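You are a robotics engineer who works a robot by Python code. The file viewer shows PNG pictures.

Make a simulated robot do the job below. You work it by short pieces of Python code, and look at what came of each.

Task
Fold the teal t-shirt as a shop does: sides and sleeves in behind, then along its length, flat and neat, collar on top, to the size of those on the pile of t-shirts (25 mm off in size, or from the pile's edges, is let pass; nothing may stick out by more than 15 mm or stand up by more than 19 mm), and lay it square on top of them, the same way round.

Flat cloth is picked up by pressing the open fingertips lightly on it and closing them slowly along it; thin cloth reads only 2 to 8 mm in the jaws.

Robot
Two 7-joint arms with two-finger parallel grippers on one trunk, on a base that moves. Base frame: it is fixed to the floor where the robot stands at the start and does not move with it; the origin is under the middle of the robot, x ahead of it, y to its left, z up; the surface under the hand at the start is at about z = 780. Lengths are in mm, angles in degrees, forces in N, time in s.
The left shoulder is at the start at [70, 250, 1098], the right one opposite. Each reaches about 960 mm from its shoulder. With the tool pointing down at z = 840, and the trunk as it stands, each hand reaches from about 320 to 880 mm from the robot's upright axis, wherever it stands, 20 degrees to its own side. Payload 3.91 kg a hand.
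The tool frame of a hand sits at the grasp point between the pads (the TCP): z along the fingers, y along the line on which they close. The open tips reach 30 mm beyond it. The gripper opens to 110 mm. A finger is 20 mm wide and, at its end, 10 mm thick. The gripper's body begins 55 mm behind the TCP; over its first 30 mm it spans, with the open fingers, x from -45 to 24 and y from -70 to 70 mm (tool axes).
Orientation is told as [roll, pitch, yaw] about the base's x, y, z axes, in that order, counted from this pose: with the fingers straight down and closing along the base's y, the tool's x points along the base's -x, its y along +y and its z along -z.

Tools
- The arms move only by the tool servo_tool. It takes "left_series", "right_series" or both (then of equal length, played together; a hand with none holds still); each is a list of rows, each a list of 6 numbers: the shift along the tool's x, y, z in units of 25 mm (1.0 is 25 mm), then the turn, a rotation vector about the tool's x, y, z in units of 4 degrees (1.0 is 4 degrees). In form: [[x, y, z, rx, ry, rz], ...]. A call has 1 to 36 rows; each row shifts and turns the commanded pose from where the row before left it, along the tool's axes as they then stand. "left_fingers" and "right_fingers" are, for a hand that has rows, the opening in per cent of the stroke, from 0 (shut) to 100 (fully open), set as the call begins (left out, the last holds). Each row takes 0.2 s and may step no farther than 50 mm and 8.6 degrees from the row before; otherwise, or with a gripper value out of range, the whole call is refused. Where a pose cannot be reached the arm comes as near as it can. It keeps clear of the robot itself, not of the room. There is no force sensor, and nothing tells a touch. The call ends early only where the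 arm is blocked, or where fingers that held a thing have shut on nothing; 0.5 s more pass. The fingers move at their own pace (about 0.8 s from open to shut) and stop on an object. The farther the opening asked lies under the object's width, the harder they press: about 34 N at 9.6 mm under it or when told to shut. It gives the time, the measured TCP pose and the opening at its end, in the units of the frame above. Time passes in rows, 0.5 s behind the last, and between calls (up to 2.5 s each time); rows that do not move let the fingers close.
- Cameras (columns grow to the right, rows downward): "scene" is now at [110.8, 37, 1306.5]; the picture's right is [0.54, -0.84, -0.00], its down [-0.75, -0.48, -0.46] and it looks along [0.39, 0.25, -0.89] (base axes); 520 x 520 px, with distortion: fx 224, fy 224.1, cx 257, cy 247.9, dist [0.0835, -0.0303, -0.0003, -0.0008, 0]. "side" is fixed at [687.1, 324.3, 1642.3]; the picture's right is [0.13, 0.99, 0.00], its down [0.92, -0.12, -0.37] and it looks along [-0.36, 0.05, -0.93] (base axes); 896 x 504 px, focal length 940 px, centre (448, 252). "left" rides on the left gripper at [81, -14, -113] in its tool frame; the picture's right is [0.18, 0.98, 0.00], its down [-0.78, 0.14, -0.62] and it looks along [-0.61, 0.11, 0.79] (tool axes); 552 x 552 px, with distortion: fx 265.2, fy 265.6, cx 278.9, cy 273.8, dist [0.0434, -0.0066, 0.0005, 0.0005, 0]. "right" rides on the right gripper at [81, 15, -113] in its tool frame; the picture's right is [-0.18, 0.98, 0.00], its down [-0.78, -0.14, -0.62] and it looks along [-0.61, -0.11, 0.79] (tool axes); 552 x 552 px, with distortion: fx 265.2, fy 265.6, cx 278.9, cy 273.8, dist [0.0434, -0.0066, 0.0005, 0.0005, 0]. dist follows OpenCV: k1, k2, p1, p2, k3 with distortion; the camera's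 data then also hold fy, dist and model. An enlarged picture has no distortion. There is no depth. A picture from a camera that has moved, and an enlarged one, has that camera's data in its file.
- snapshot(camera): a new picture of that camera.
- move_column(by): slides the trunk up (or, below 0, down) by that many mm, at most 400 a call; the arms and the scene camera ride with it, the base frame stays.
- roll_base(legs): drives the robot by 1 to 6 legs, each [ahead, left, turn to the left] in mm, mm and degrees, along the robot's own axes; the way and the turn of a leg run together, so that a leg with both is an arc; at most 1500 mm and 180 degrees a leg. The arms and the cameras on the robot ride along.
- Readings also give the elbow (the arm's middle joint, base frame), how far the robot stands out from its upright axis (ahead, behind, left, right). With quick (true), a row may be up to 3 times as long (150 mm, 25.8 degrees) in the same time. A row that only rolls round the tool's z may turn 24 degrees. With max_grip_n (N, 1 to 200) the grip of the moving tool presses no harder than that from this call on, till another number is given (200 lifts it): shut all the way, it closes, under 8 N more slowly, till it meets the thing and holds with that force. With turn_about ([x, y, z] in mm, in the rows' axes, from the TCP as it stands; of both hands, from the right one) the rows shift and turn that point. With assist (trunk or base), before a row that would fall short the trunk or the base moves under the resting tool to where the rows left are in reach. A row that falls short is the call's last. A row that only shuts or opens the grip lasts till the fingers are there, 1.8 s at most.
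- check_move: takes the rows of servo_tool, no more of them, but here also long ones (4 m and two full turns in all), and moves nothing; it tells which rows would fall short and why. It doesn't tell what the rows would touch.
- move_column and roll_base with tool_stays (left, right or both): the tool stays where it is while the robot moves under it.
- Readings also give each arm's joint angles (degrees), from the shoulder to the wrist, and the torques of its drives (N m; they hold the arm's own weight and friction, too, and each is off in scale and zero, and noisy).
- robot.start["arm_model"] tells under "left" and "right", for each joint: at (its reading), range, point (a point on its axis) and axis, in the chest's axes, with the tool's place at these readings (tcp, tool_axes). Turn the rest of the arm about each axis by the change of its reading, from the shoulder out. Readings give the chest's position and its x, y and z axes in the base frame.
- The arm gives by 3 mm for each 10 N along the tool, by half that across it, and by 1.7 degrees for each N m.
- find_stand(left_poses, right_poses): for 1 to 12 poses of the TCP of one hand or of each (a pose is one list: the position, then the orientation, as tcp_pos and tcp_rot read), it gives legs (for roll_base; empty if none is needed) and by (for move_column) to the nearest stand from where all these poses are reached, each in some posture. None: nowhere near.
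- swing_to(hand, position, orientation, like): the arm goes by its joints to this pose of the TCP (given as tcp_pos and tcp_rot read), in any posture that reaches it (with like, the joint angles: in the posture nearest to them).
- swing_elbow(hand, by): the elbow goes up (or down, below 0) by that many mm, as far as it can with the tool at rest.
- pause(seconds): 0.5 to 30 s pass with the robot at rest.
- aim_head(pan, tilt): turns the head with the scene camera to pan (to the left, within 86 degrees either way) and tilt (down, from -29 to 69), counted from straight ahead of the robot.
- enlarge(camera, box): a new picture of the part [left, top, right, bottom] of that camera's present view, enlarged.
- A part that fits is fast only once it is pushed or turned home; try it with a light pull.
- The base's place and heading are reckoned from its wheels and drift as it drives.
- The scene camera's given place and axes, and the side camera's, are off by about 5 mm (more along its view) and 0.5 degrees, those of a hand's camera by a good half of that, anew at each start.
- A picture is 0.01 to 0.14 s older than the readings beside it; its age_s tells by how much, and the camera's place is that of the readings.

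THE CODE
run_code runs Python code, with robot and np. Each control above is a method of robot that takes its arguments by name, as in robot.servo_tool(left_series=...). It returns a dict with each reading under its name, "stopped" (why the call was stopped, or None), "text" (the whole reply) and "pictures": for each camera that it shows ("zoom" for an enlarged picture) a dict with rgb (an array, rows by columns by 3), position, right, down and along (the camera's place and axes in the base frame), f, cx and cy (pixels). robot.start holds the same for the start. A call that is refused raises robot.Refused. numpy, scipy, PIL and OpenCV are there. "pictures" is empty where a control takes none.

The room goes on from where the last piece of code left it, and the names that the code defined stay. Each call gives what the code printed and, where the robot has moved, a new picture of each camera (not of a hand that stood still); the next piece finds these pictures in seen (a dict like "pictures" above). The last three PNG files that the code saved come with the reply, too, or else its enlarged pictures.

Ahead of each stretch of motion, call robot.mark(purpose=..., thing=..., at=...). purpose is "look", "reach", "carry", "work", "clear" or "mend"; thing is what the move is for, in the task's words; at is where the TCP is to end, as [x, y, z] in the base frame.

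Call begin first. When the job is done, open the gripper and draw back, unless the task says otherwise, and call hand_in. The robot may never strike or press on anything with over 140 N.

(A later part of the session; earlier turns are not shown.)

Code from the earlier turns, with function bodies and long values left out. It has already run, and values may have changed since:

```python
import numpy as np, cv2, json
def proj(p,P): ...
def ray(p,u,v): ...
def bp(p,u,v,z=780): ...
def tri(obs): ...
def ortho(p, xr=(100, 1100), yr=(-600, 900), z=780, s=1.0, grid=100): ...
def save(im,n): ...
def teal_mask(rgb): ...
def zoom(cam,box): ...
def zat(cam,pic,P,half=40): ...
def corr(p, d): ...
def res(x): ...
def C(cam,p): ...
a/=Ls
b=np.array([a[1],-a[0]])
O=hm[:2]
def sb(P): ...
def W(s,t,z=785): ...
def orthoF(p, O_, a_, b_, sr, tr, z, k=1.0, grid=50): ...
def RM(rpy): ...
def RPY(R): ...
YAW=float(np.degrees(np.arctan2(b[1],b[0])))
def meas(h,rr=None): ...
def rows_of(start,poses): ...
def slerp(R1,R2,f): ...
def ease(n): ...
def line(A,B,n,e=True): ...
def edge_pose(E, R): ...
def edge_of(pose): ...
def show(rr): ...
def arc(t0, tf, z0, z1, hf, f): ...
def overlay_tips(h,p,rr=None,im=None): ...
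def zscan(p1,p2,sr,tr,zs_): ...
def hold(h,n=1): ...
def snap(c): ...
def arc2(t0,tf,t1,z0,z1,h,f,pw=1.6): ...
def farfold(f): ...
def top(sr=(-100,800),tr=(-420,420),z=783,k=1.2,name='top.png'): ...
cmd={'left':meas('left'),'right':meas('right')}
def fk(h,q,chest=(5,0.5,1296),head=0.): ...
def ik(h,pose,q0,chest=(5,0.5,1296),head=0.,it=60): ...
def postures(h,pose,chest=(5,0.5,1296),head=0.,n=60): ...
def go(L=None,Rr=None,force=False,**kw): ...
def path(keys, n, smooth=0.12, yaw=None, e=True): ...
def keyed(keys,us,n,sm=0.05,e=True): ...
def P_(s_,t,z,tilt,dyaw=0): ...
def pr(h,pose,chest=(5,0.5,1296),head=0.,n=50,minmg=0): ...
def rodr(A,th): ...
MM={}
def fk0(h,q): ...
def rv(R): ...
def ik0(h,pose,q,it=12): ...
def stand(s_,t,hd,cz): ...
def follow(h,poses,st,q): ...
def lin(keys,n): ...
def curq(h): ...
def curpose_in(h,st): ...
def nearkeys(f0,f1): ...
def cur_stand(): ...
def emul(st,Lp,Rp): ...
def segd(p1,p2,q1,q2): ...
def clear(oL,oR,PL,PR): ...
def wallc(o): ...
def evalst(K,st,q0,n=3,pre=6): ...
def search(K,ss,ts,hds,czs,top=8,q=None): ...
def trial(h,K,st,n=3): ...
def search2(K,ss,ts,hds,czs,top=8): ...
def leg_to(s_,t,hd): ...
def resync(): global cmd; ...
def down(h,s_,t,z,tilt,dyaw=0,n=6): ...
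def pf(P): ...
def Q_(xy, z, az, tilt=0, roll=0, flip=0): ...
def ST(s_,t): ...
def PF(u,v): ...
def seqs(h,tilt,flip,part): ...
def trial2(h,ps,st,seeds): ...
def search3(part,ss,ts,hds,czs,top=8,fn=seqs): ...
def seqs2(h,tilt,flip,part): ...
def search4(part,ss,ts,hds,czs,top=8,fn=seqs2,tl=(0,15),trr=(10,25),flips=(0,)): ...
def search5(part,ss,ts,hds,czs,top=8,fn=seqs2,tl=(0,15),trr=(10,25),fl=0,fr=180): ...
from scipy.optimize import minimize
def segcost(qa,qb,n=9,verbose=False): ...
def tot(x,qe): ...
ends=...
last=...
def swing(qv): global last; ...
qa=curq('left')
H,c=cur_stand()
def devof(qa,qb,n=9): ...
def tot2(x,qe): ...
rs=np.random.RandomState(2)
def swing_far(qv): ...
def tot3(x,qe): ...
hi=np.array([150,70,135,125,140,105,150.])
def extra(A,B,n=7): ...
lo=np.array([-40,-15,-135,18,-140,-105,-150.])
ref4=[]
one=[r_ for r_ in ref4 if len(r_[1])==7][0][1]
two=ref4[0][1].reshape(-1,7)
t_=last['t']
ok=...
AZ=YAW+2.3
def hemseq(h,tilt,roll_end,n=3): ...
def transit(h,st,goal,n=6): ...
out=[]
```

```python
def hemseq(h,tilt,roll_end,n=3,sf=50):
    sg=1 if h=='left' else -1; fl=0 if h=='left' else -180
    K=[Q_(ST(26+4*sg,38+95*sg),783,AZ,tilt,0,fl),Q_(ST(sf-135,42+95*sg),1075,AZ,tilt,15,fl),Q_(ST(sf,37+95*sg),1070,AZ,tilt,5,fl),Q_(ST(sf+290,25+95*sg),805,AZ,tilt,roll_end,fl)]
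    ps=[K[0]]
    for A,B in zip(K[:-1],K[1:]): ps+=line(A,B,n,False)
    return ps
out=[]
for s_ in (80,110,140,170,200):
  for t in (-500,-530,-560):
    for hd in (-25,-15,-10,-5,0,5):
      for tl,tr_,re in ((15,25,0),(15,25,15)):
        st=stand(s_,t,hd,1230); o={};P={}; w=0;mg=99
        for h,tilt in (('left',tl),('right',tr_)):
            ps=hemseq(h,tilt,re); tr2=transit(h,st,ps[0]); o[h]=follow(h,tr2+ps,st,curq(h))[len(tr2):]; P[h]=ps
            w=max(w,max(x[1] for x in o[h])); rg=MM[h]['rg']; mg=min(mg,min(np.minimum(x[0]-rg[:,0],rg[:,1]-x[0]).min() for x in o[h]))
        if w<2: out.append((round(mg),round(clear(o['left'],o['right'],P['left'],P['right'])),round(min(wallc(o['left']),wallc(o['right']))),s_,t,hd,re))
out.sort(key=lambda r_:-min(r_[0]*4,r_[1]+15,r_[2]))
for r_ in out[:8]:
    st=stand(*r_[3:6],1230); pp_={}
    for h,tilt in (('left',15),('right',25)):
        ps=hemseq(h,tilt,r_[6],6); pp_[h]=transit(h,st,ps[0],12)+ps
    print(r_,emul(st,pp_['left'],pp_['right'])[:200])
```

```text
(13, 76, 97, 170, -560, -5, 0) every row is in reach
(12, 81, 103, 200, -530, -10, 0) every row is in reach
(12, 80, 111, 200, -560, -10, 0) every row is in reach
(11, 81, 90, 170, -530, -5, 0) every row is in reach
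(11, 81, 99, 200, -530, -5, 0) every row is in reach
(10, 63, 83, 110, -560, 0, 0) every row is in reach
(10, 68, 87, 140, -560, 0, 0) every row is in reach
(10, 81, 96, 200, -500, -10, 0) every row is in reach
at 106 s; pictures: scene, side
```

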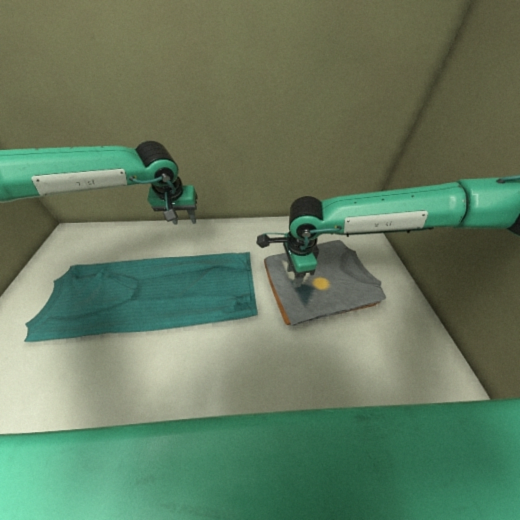

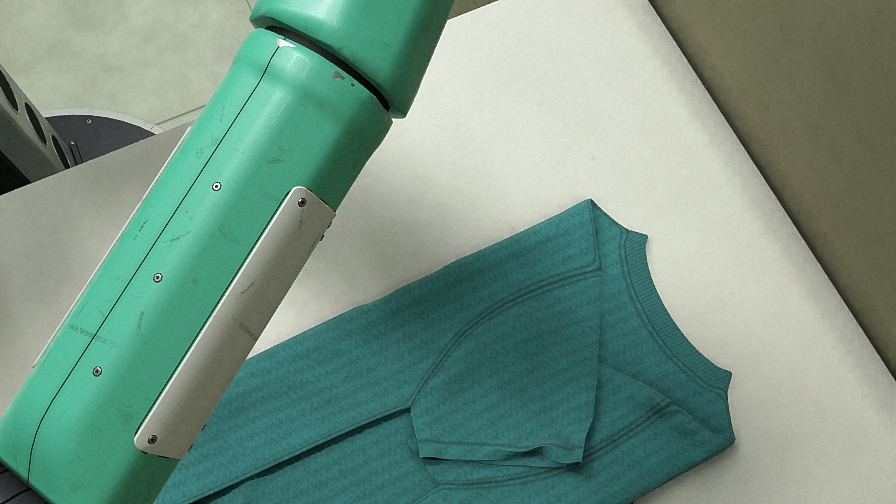

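```python
goalL=Q_(ST(32,130),850,AZ,15,0,0); goalR=Q_(ST(24,-58),850,AZ,25,0,180)
robot.mark(purpose='reach',thing='teal t-shirt: hem',at=Q_(ST(32,133),783,AZ,15)[0].tolist())
last=robot.roll_base(legs=[leg_to(170,-556,-5)]); resync(); print(sb(last['robot x, y, heading'][:2]))
SC3=snap('scene')
rr=go(line(cmd['left'],goalL,15),line(cmd['right'],goalR,15),lf=34,rf=34)
H1={h:snap(h) for h in ('left','right')}
save(np.hstack([orthoF(C('left',H1['left']),O,a,b,(-80,140),(0,220),785,2.6,20),orthoF(C('right',H1['right']),O,a,b,(-80,140),(-150,70),785,2.6,20)]),'c.png')
```

```text
[ 166.1 -555.8]
t 111.5 stopped None chest [61.0, -75.9, 1231.2] base [58.8, -76.9, 11.9]
left tcp [756.2  -2.3 880.4] [0.1, -14.9, 19.4] w 37.1 edge s,t,z [ 31.4 130.6] 848.8 err [ 0.8 -0.4 -1.2]
    q [83.8, -1.4, -107.7, 60.5, -102.1, 67.1, -104.9] tq [25.4, 2.43, 7.41, -1.34, -0.31, -0.36, -0.08] elb [465.2, 238.0, 1182.0]
right tcp [573.2 -69.1 881.4] [-0.1, 24.9, -160.6] w 37.7 edge s,t,z [ 21.8 -58.5] 850.0 err [ 0.3 -2.3 -0. ]
    q [71.1, 36.9, -98.5, 120.4, -138.7, 77.3, 84.0] tq [23.58, 2.1, 3.88, 2.85, -0.38, 0.25, -0.12] elb [530.1, -458.9, 1121.0]
at 112 s; pictures: scene, right, left, side, c.png
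```

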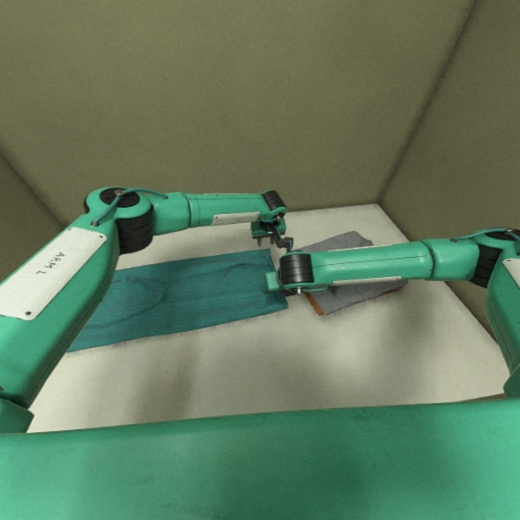

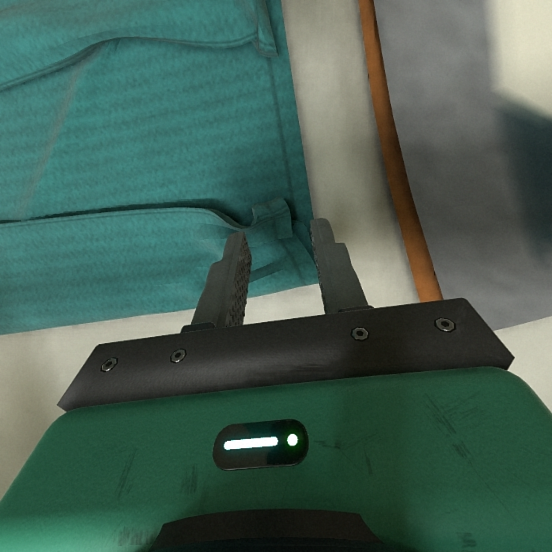

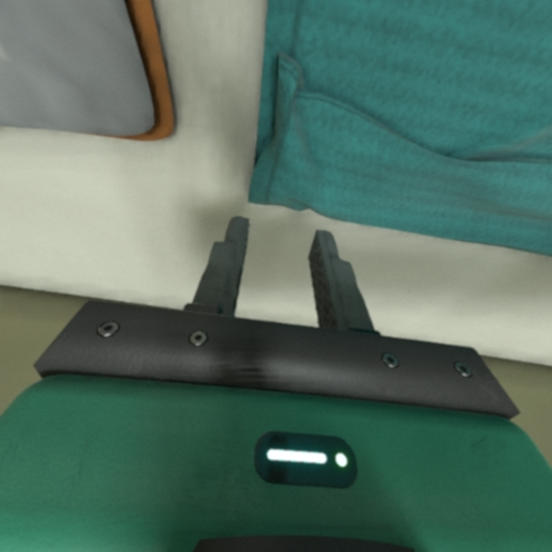

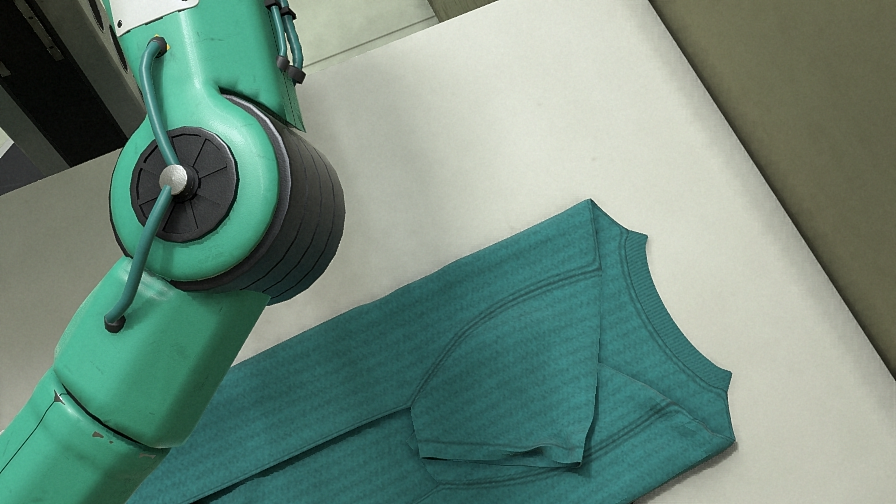

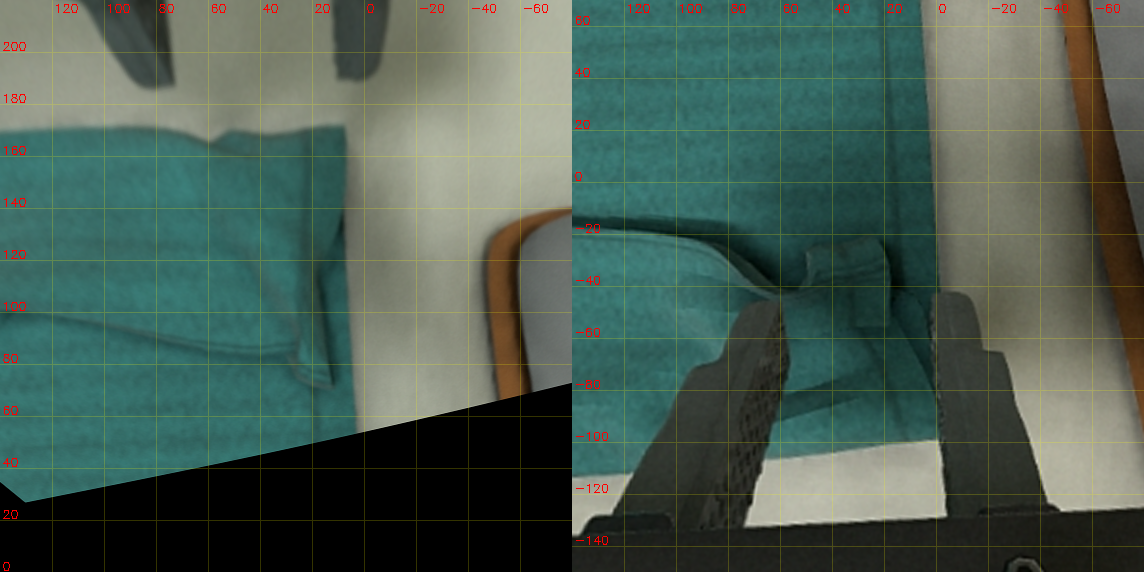

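```python
def QL(s_,t,z,tilt=15,roll=0,az=None): return Q_(ST(s_,t),z,AZ if az is None else az,tilt,roll,0)
def QR(s_,t,z,tilt=25,roll=0,az=None): return Q_(ST(s_,t),z,AZ if az is None else az,tilt,roll,180)
def down2(h,F,s_,t,z,n=6,**k): return line(cmd[h],F(s_,t,z+10,**k),n-2)+line(F(s_,t,z+10,**k),F(s_,t,z,**k),2,False)
rr=go(down2('left',QL,37,125,780),down2('right',QR,31,-70,780))
```

```text
t 113.2 stopped None chest [58.8, -75.9, 1230.5] base [58.8, -76.9, 11.9]
left tcp [750.4   0.7 816.4] [-0.1, -15.1, 19.5] w 37.1 edge s,t,z [ 35.9 126.1] 784.8 err [ 1.3 -0.7  4.8]
    q [78.4, -2.8, -110.1, 56.1, -104.9, 62.4, -105.1] tq [18.69, 1.22, 4.83, -1.15, 0.33, -0.11, -0.11] elb [460.1, 227.8, 1144.1]
right tcp [559.6 -65.6 814. ] [0.0, 25.1, -160.5] w 37.7 edge s,t,z [ 29.1 -70.3] 782.6 err [ 0.2 -1.9  2.6]
    q [65.0, 34.7, -102.1, 115.8, -146.7, 73.5, 86.4] tq [19.87, 2.38, 1.8, 2.17, -0.05, 0.42, -0.11] elb [520.1, -447.9, 1083.1]
at 113 s; pictures: scene, right, left, side
```

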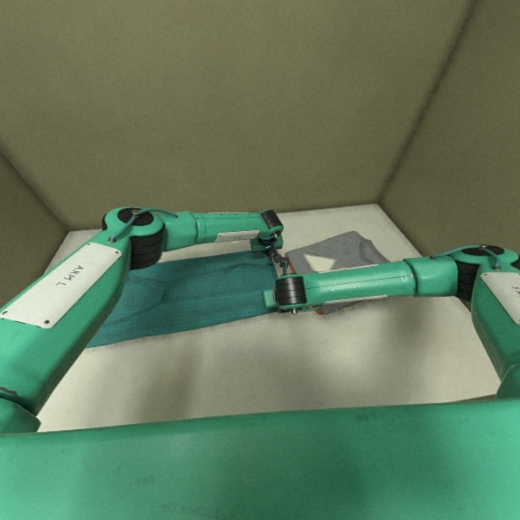

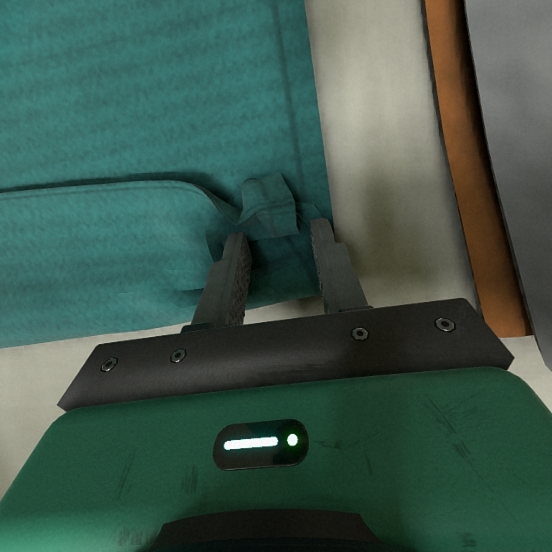

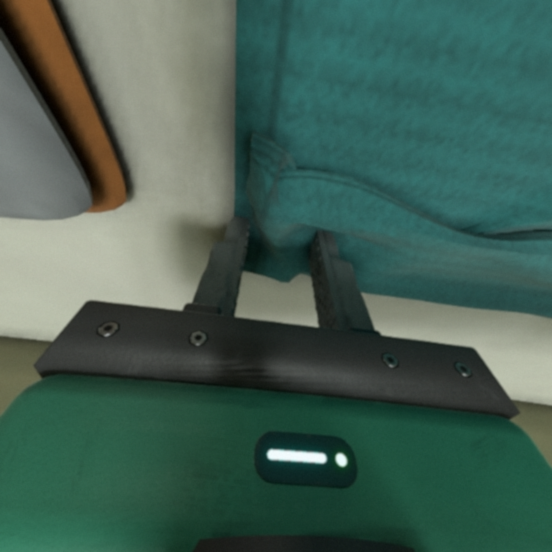

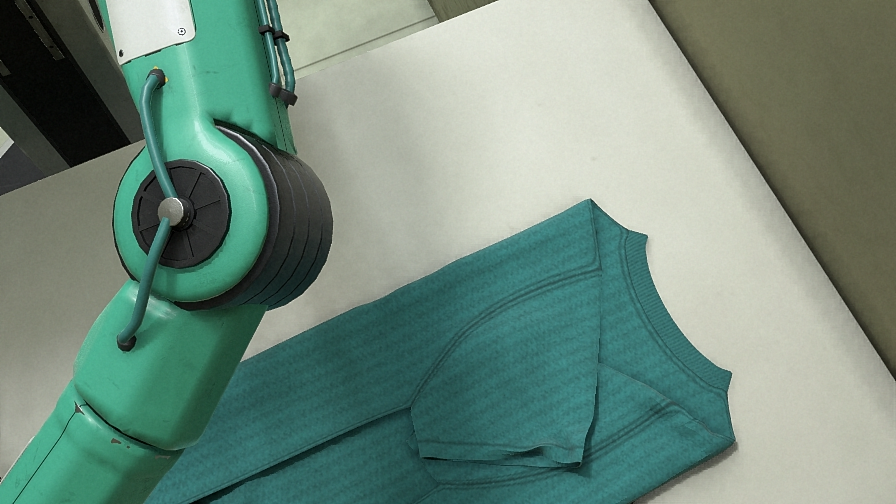

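```python
Ls=line(cmd['left'],QL(37,125,781.5),1)*10; Rs=hold('right',10)
rr=go(Ls,Rs,lf=0,rf=0,max_grip_n=20)
save(np.hstack([zoom('left',[190,120,370,300])['rgb'],zoom('right',[190,120,370,300])['rgb']]),'a.png')
```

```text
t 115.2 stopped None chest [59.2, -75.6, 1231.6] base [58.8, -76.9, 11.9]
left tcp [750.3   1.4 816.3] [0.3, -15.3, 19.6] w 3.7 edge s,t,z [ 36.8 126.3] 784.7 err [ 1.2 -0.   3.2]
    q [78.4, -2.9, -110.4, 56.0, -105.1, 62.6, -104.8] tq [19.87, 0.86, 5.02, -1.19, 0.21, -0.35, -0.05] elb [460.0, 226.9, 1145.1]
right tcp [559.7 -65.3 813.8] [-0.4, 25.2, -160.9] w 3.7 edge s,t,z [ 29.5 -70.1] 782.4 err [ 0.3 -1.6  2.4]
    q [65.3, 34.7, -102.7, 115.7, -146.9, 72.9, 87.1] tq [18.67, 2.82, 1.39, 2.4, 0.07, 0.54, -0.09] elb [521.0, -447.8, 1085.8]
at 115 s; pictures: scene, right, left, side, a.png
```

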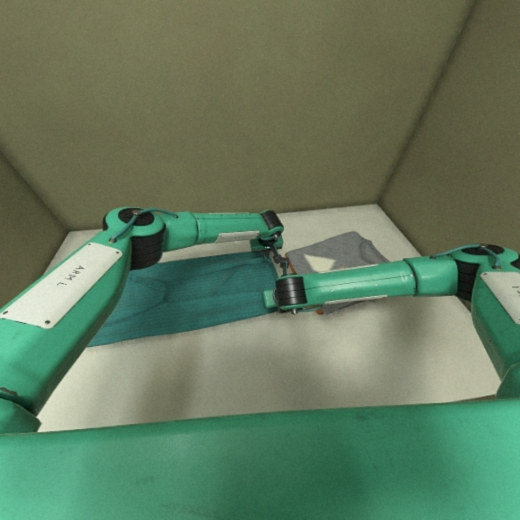

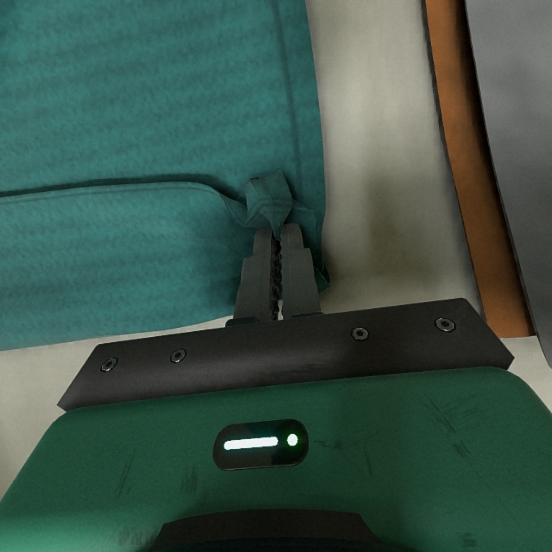

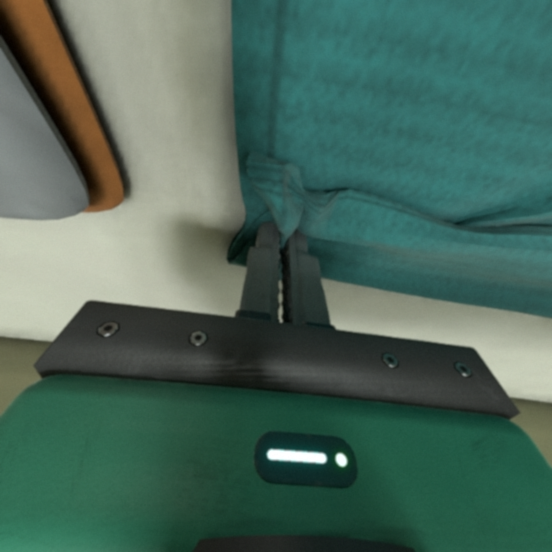

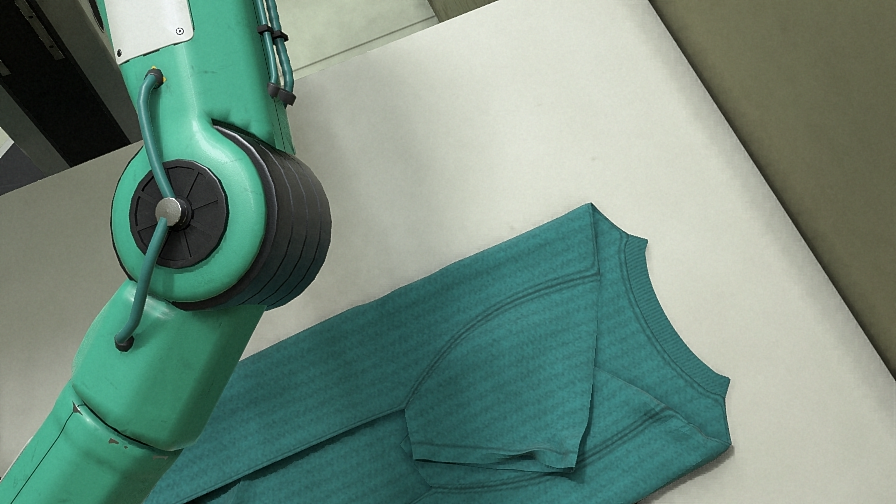

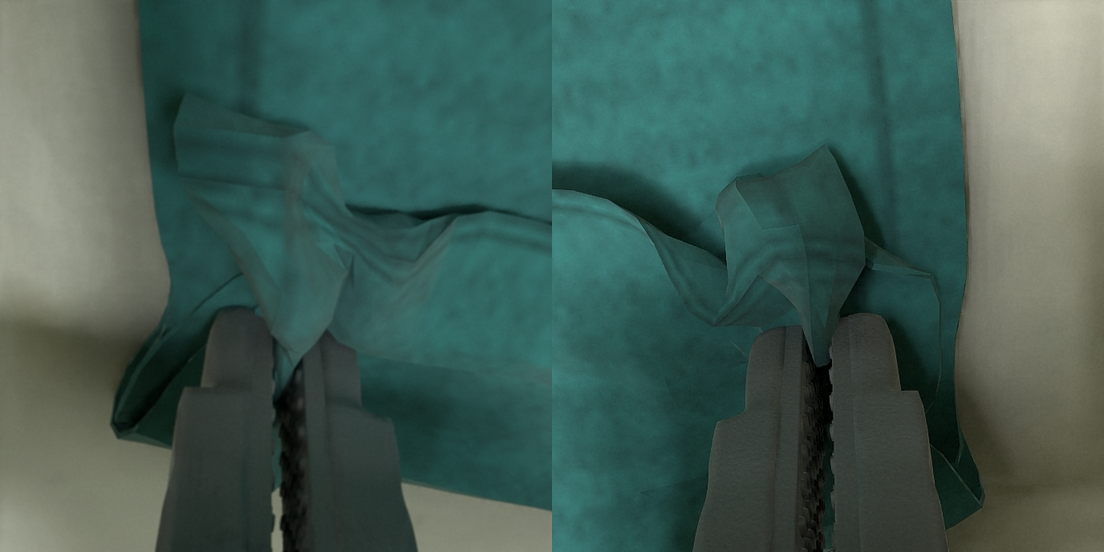

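```python
robot.mark(purpose='mend',thing='teal t-shirt: hem corners at the side folds',at=QL(37,160,782)[0].tolist())
rr=go([QL(37,125,782.5)]*2,[QR(31,-70,780.5)]*2,lf=34,rf=34,quiet=True)
Ls=keyed([(37,125,782.5,0),(37,127,812,0),(38,156,812,0)],[0,0.5,1],5,sm=0.15)
Ls=[QL(*sb(edge_of(p)),edge_of(p)[2]) for p in Ls]
Rs=keyed([(31,-70,780.5,0),(31,-72,812,0),(29,-94,812,0)],[0,0.5,1],5,sm=0.15)
Rs=[QR(*sb(edge_of(p)),edge_of(p)[2]) for p in Rs]
rr=go(Ls,Rs)
H1={h:snap(h) for h in ('left','right')}
save(np.hstack([orthoF(C('left',H1['left']),O,a,b,(-60,140),(40,220),787,2.8,20),orthoF(C('right',H1['right']),O,a,b,(-60,140),(-150,30),786,2.8,20)]),'c.png')
```

```text
t 117.8 stopped None chest [61.0, -75.5, 1231.9] base [58.8, -76.9, 11.9]
left tcp [778.9  11.4 842.9] [-0.1, -15.1, 19.7] w 37.7 edge s,t,z [ 37.7 156.4] 811.3 err [ 0.4 -0.1 -0.7]
    q [79.8, -3.7, -108.2, 51.1, -102.2, 63.6, -110.5] tq [26.27, 1.75, 6.69, -1.53, -0.26, -0.32, -0.06] elb [462.9, 221.8, 1154.9]
right tcp [537.3 -73.5 843.2] [0.1, 25.1, -160.7] w 37.7 edge s,t,z [ 28.1 -93.9] 811.8 err [ 0.3 -0.8 -0.2]
    q [67.0, 36.0, -102.3, 122.1, -145.9, 77.7, 89.1] tq [21.3, 1.74, 3.49, 3.45, -0.36, 0.4, -0.07] elb [522.0, -455.9, 1097.1]
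at 118 s; pictures: scene, right, left, side, c.png
```

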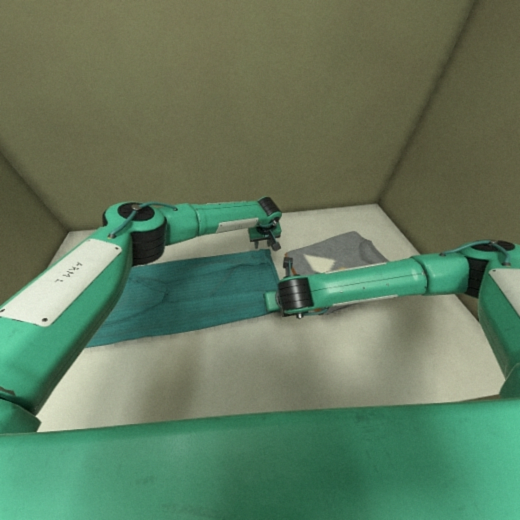

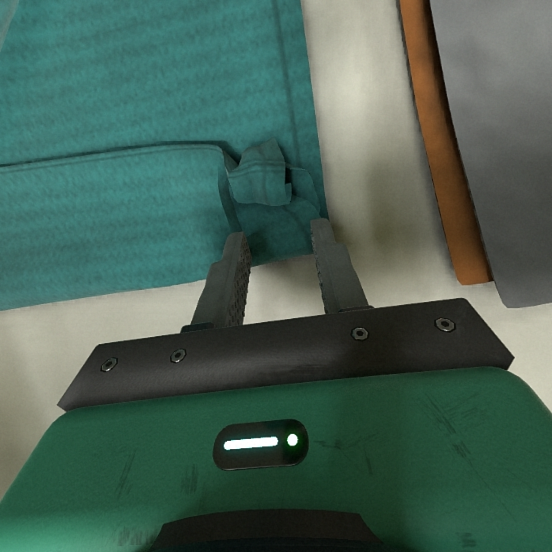

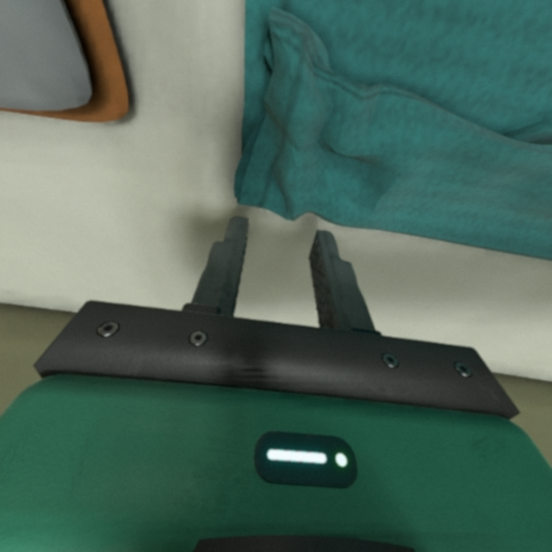

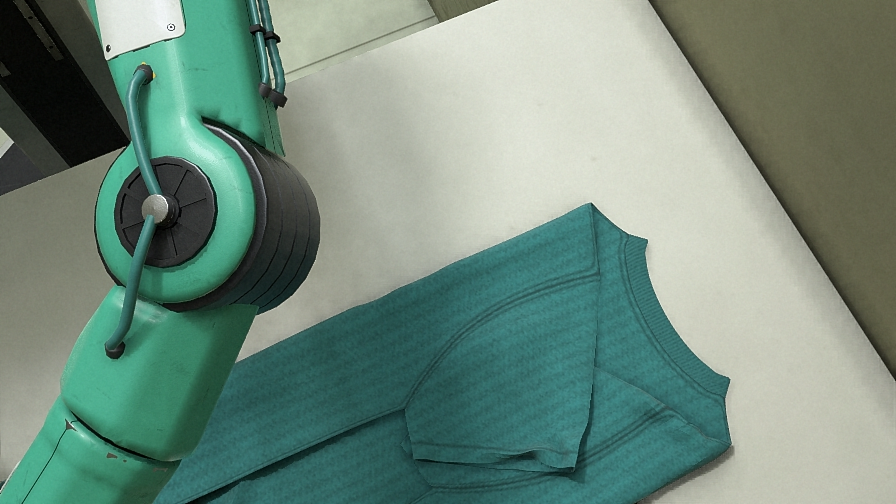

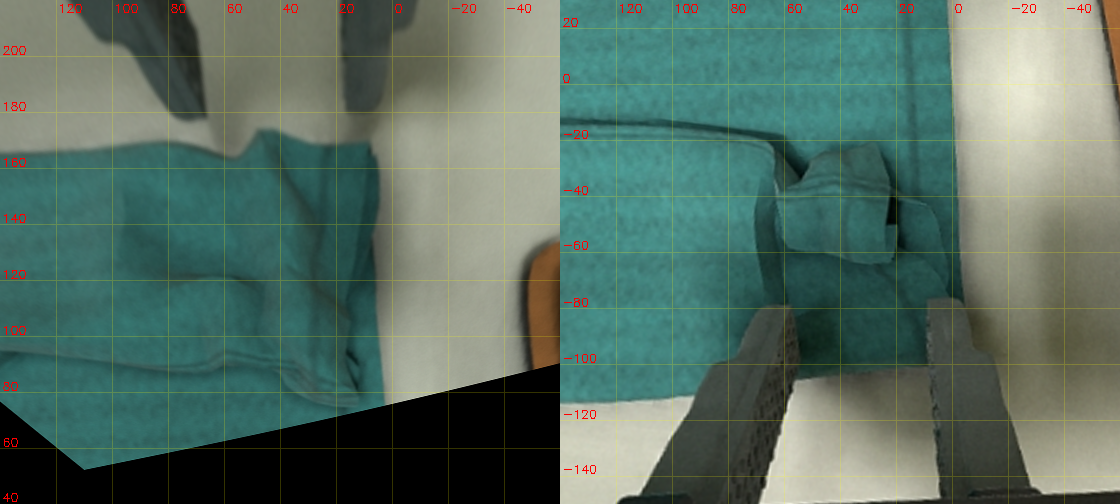

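```python
rr=go(down2('left',QL,38,157,781,n=4),down2('right',QR,29,-97,779.5,n=4))
rr=go(hold('left',10),hold('right',10),lf=0,rf=0,max_grip_n=20)
save(np.hstack([zoom('left',[190,120,370,300])['rgb'],zoom('right',[190,120,370,300])['rgb']]),'a.png')
```

```text
t 118.9 stopped None chest [59.2, -76.0, 1232.1] base [58.8, -76.9, 11.9]
left tcp [780.2  11.3 816. ] [-0.2, -15.2, 19.7] w 37.7 edge s,t,z [ 37.2 157.7] 784.4 err [ 0.8 -0.5  3.4]
    q [77.0, -5.3, -108.8, 46.8, -102.8, 61.5, -112.2] tq [21.0, 0.74, 4.79, -1.86, 0.12, -0.24, -0.1] elb [460.0, 210.1, 1137.0]
right tcp [533.9 -74.  812.8] [0.0, 25.3, -160.7] w 37.7 edge s,t,z [ 28.7 -97.2] 781.4 err [-0.3 -0.4  1.9]
    q [63.8, 35.5, -103.4, 119.3, -149.6, 75.5, 89.4] tq [18.96, 2.31, 1.84, 3.23, -0.11, 0.11, -0.18] elb [514.9, -454.1, 1078.8]
t 122.6 stopped None chest [59.4, -75.8, 1231.8] base [58.8, -76.9, 11.9]
left tcp [780.4  11.2 815.4] [-0.2, -15.3, 19.5] w 3.1 edge s,t,z [ 37.  157.9] 783.8 err [ 1.  -0.6  2.8]
    q [77.0, -5.3, -108.9, 46.9, -102.8, 61.4, -112.3] tq [21.3, 1.09, 4.97, -1.45, 0.0, -0.24, -0.09] elb [460.0, 210.1, 1137.0]
right tcp [534.  -74.  812.5] [-0.2, 25.4, -160.6] w 2.4 edge s,t,z [ 28.7 -97.1] 781.1 err [-0.2 -0.4  1.6]
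    q [63.6, 35.7, -103.3, 119.4, -150.0, 75.3, 89.3] tq [18.77, 2.62, 1.4, 3.27, -0.02, 0.53, -0.14] elb [514.1, -454.8, 1078.9]
at 123 s; pictures: scene, right, left, side, a.png
```

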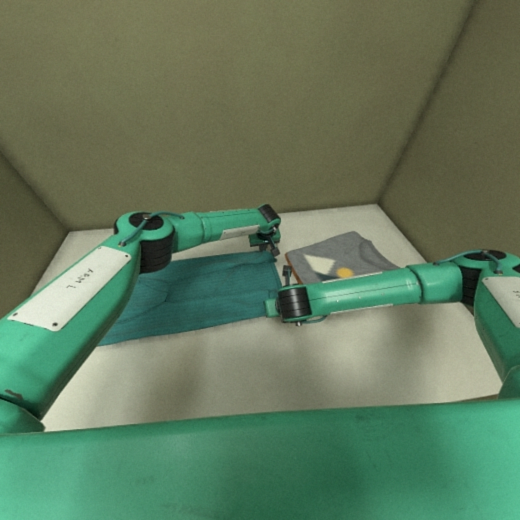

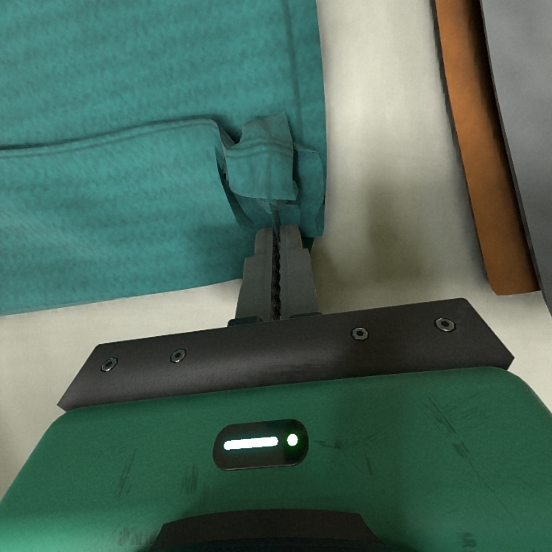

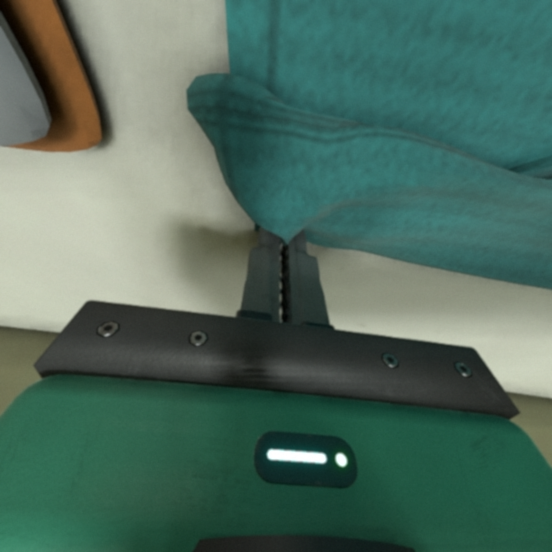

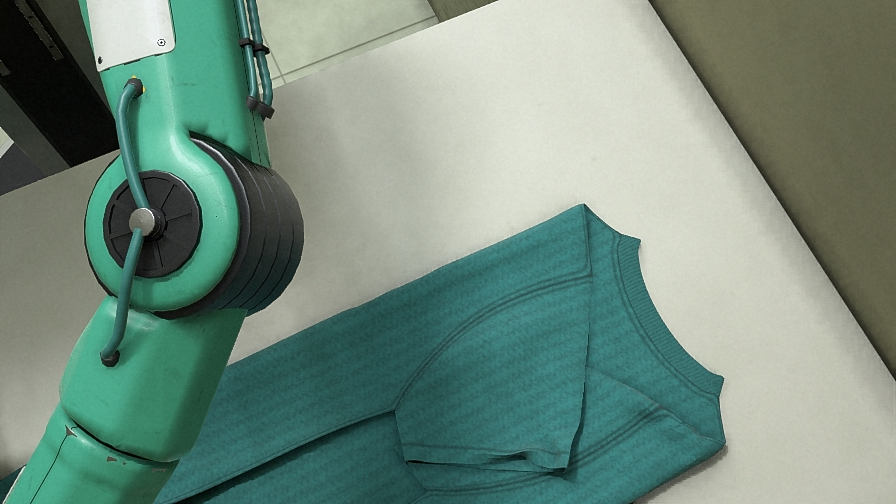

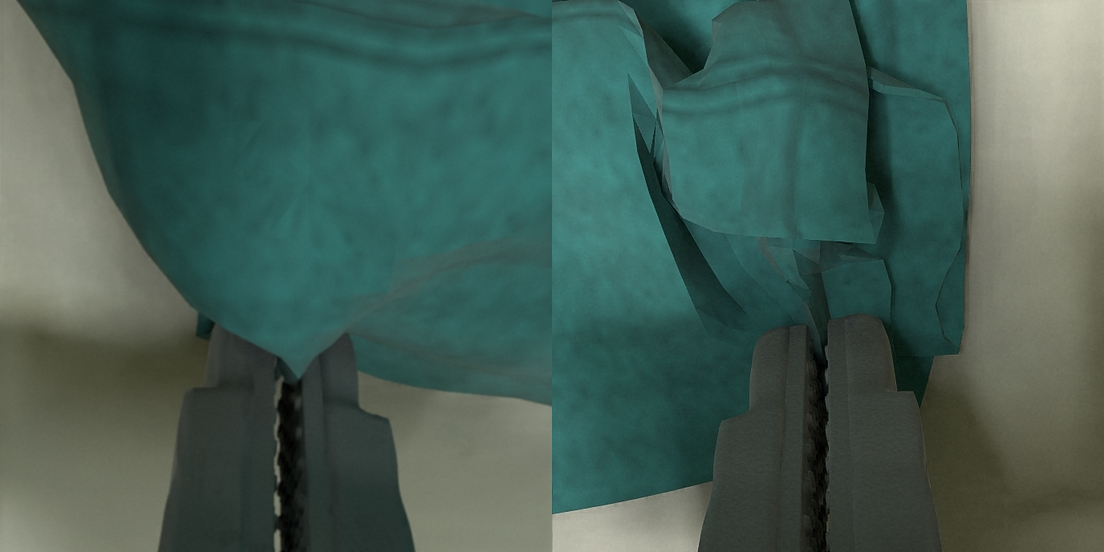

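```python
def keyF(F,keys,us,n,sm=0.05,e=True):
    K=np.array(keys,float); out=[]
    for f in (ease(n) if e else np.arange(1,n+1)/n):
        w=min(sm,f,1-f); ff=np.linspace(f-w,f+w,9)
        v=[np.interp(ff,us,K[:,j]).mean() for j in range(K.shape[1])]; out.append(F(*v))
    return out
robot.mark(purpose='work',thing='teal t-shirt: fold along its length',at=QL(345,150,805)[0].tolist())
rr=go(line(cmd['left'],QL(12,163,880),6),line(cmd['right'],QR(3,-100,880),6),lf=0,rf=0,max_grip_n=200)
save(zoom('scene',[170,190,340,350])['rgb'],'a.png')
```

```text
t 124.2 stopped None chest [61.0, -76.2, 1230.6] base [58.8, -76.9, 11.9]
left tcp [793.  -12.1 911. ] [0.0, -15.1, 19.3] w 2.7 edge s,t,z [ 11.2 163. ] 879.4 err [ 0.2 -0.8 -0.6]
    q [84.7, -6.1, -105.3, 49.8, -99.1, 68.9, -112.4] tq [27.04, 2.47, 6.79, -1.83, -0.47, -0.35, -0.01] elb [468.8, 206.1, 1188.9]
right tcp [ 539.  -100.7  911.5] [-0.4, 24.9, -160.7] w 2.0 edge s,t,z [   1.8 -100.5] 880.1 err [ 0.  -1.4  0.1]
    q [73.1, 41.9, -98.7, 129.8, -137.8, 80.5, 86.6] tq [21.3, 1.62, 3.45, 2.34, -0.41, 0.38, -0.1] elb [519.2, -489.8, 1138.0]
at 124 s; pictures: scene, right, left, side, a.png
```

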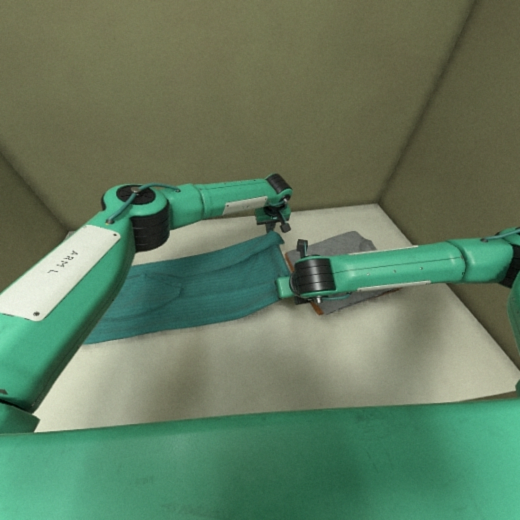

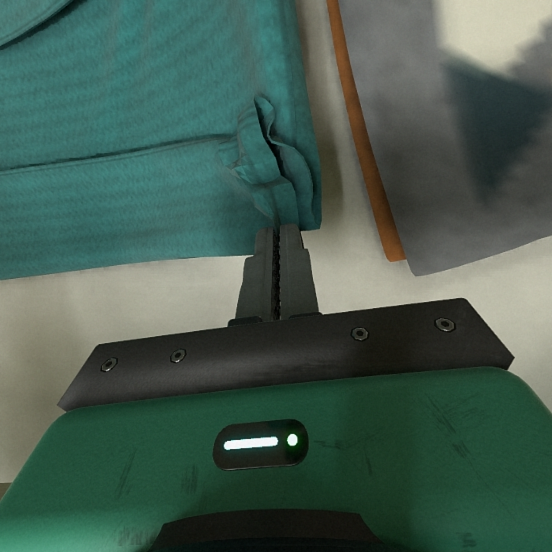

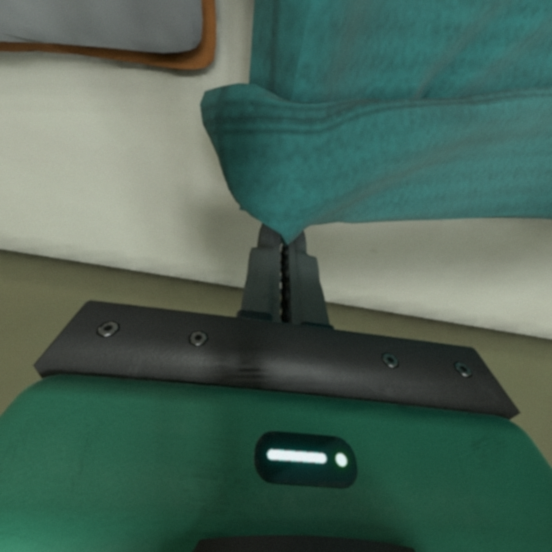

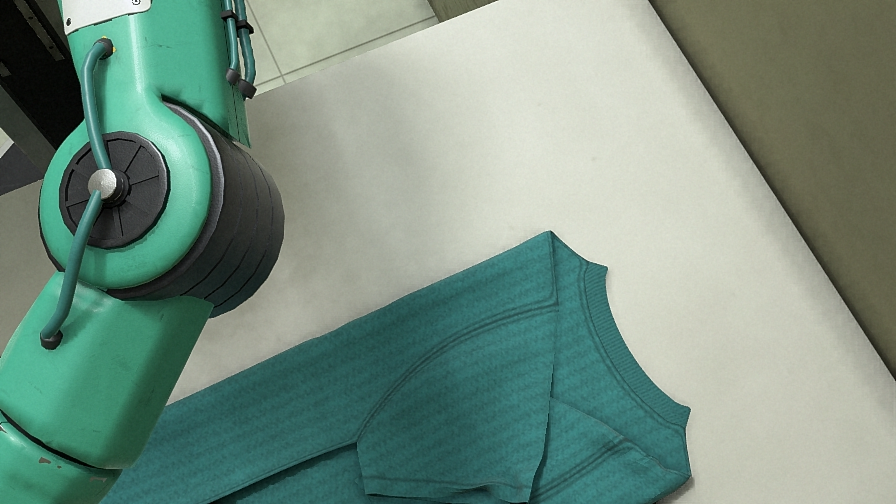

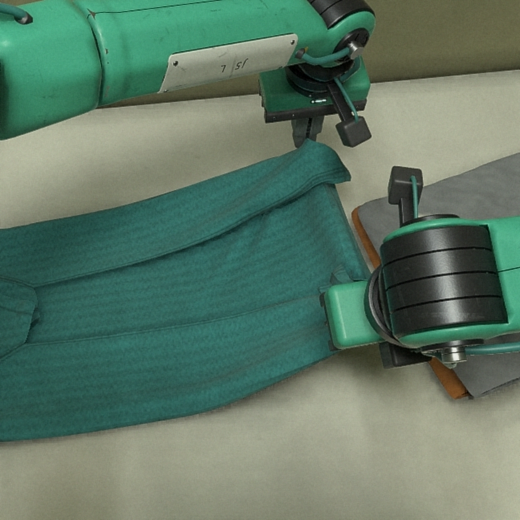

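```python
import inspect
from PIL import Image
ps=snap('side'); pc=snap('scene')
print(type(ps), ps.keys() if hasattr(ps,'keys') else None)
Image.fromarray(ps['rgb']).save('side.png'); Image.fromarray(pc['rgb']).resize((1040,1040)).save('scene.png')
```

```text
<class 'dict'> dict_keys(['position', 'right', 'down', 'along', 'f', 'cx', 'cy', 'age_s', 'rgb'])
at 125 s; pictures: side.png, scene.png
```

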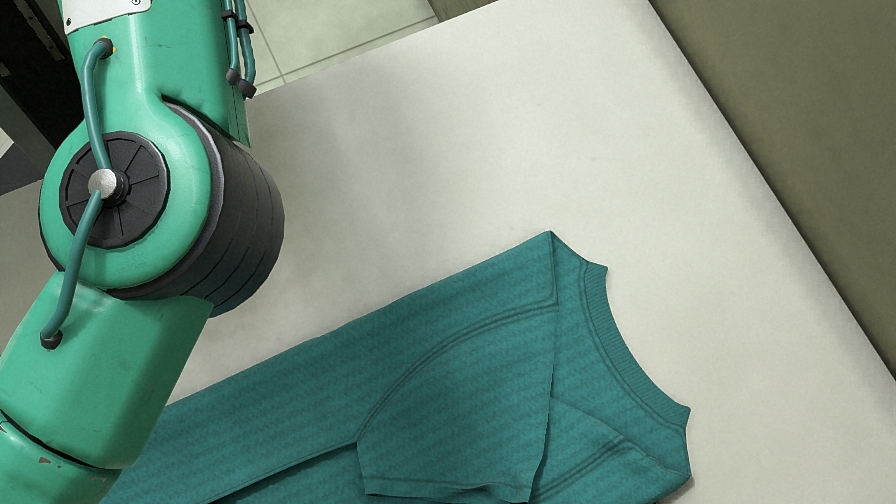

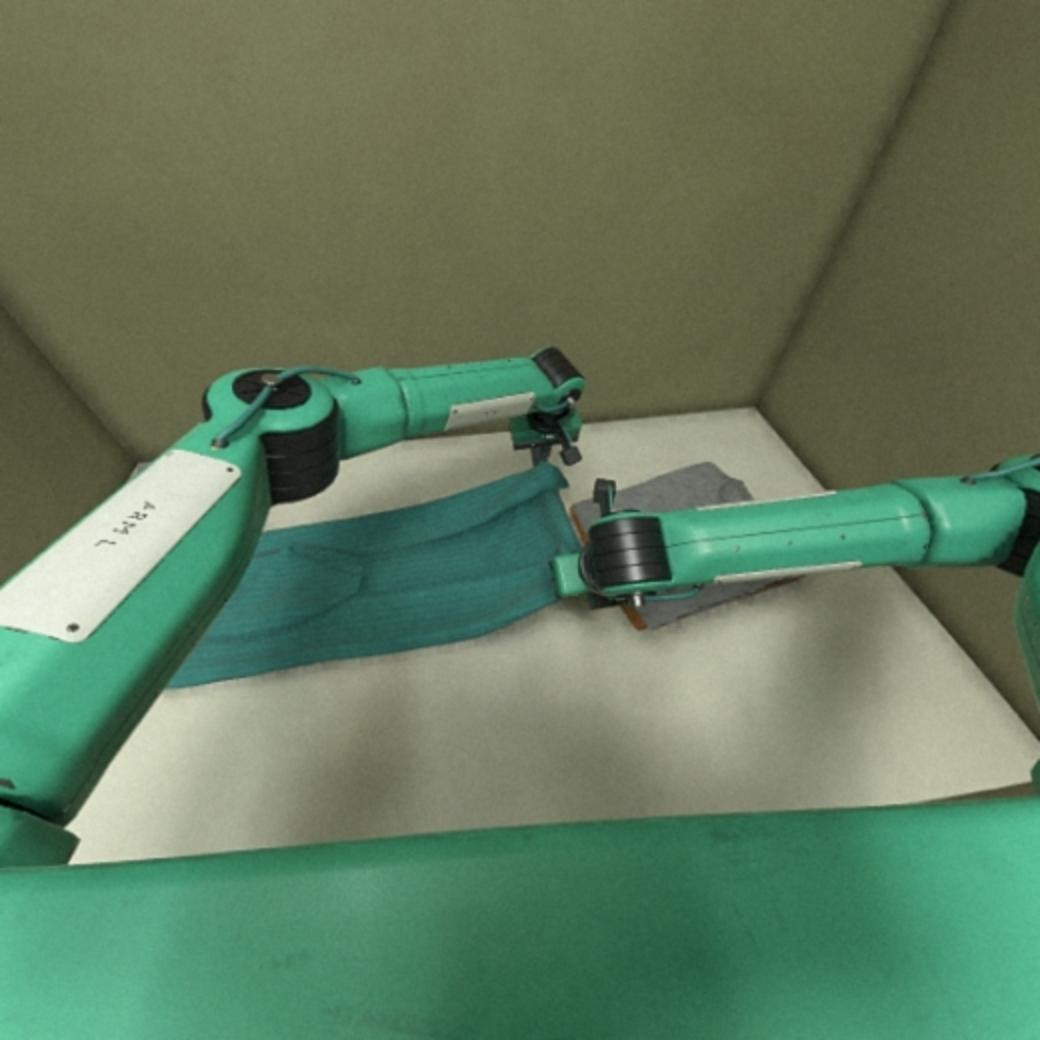

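```python
def HP(sc,z,roll=0,half=131.5,tc=None,tl=15,tr_=25):
    # both hands across the strip at strip coordinate sc
    if tc is None: tc=31.5-(sc-7.5)*np.tan(np.radians(2.3))
    ds=half*np.sin(np.radians(2.3)); dt=half*np.cos(np.radians(2.3))
    return QL(sc+ds,tc+dt,z,tl,roll),QR(sc-ds,tc-dt,z,tr_,roll)
def two(keys,ns):
    L=[];R=[];A=(cmd['left'],cmd['right'])
    for B,n in zip(keys,ns):
        L+=line(A[0],B[0],n,False); R+=line(A[1],B[1],n,False); A=B
    return L,R
for roll in (0,8,15):
  for re in (0,-15,-30):
    L,R=two([HP(-85,1075,roll),HP(50,1065,5),HP(338,805,re)],[6,4,9])
    t=go(L,R,check=True); print(roll,re,t[:400])
```

```text
0 0 left hand would fall short: row 6 (row 6: joint 2 at its end (1 is at the shoulder); short by 10.0 mm and 0.0 degrees; another posture of the arm reaches the last pose; with assist the robot looks for a place from which the rows are in reach)
0 -15 left hand would fall short: row 6 (row 6: joint 2 at its end (1 is at the shoulder); short by 10.0 mm and 0.0 degrees; another posture of the arm reaches the last pose; with assist the robot looks for a place from which the rows are in reach)
0 -30 left hand would fall short: row 6 (row 6: joint 2 at its end (1 is at the shoulder); short by 10.0 mm and 0.0 degrees; another posture of the arm reaches the last pose; with assist the robot looks for a place from which the rows are in reach)
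8 0 every row is in reach
8 -15 every row is in reach
8 -30 every row is in reach
15 0 every row is in reach
15 -15 every row is in reach
15 -30 every row is in reach
at 125 s; pictures: scene, side
```

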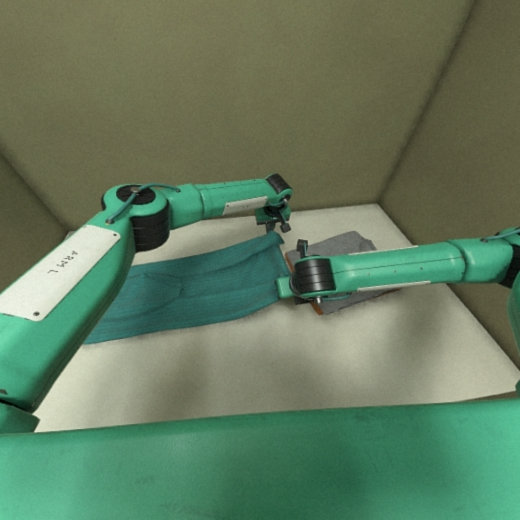

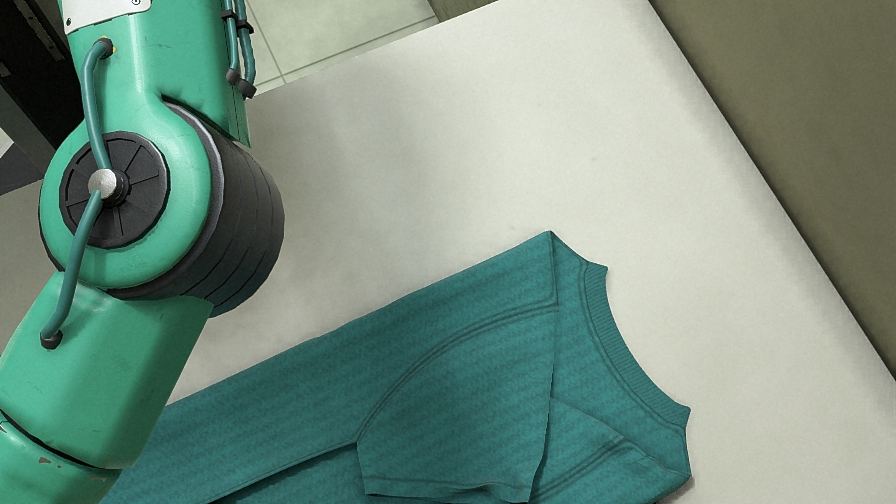

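```python
B=HP(-85,1072,12)
robot.mark(purpose='work',thing='teal t-shirt: lift the hem for the fold along its length',at=[float(v) for v in B[0][0]])
rr=go(line(cmd['left'],B[0],13),line(cmd['right'],B[1],13))
```

```text
t 127.8 stopped None chest [61.0, -76.9, 1230.9] base [58.8, -76.9, 11.9]
left tcp [ 821.9  -92.1 1102.3] [-12.2, -15.0, 22.8] w 2.7 edge s,t,z [-80.2 167.4] 1071.4 err [ 0.8 -0.4 -0.6]
    q [96.8, -12.4, -94.3, 42.0, -89.8, 73.5, -115.5] tq [26.47, 4.66, 6.38, -1.83, -0.28, -0.87, -0.08] elb [469.0, 161.0, 1275.2]
right tcp [ 568.1 -182.9 1101.6] [13.2, 24.6, -154.9] w 2.0 edge s,t,z [-92.  -96.5] 1070.9 err [ 0.1 -1.8 -1.1]
    q [95.0, 51.6, -87.5, 135.8, -110.8, 97.1, 72.1] tq [19.64, -0.01, 3.23, -2.55, -0.45, 0.57, -0.07] elb [497.0, -545.1, 1255.1]
at 128 s; pictures: scene, right, left, side
```

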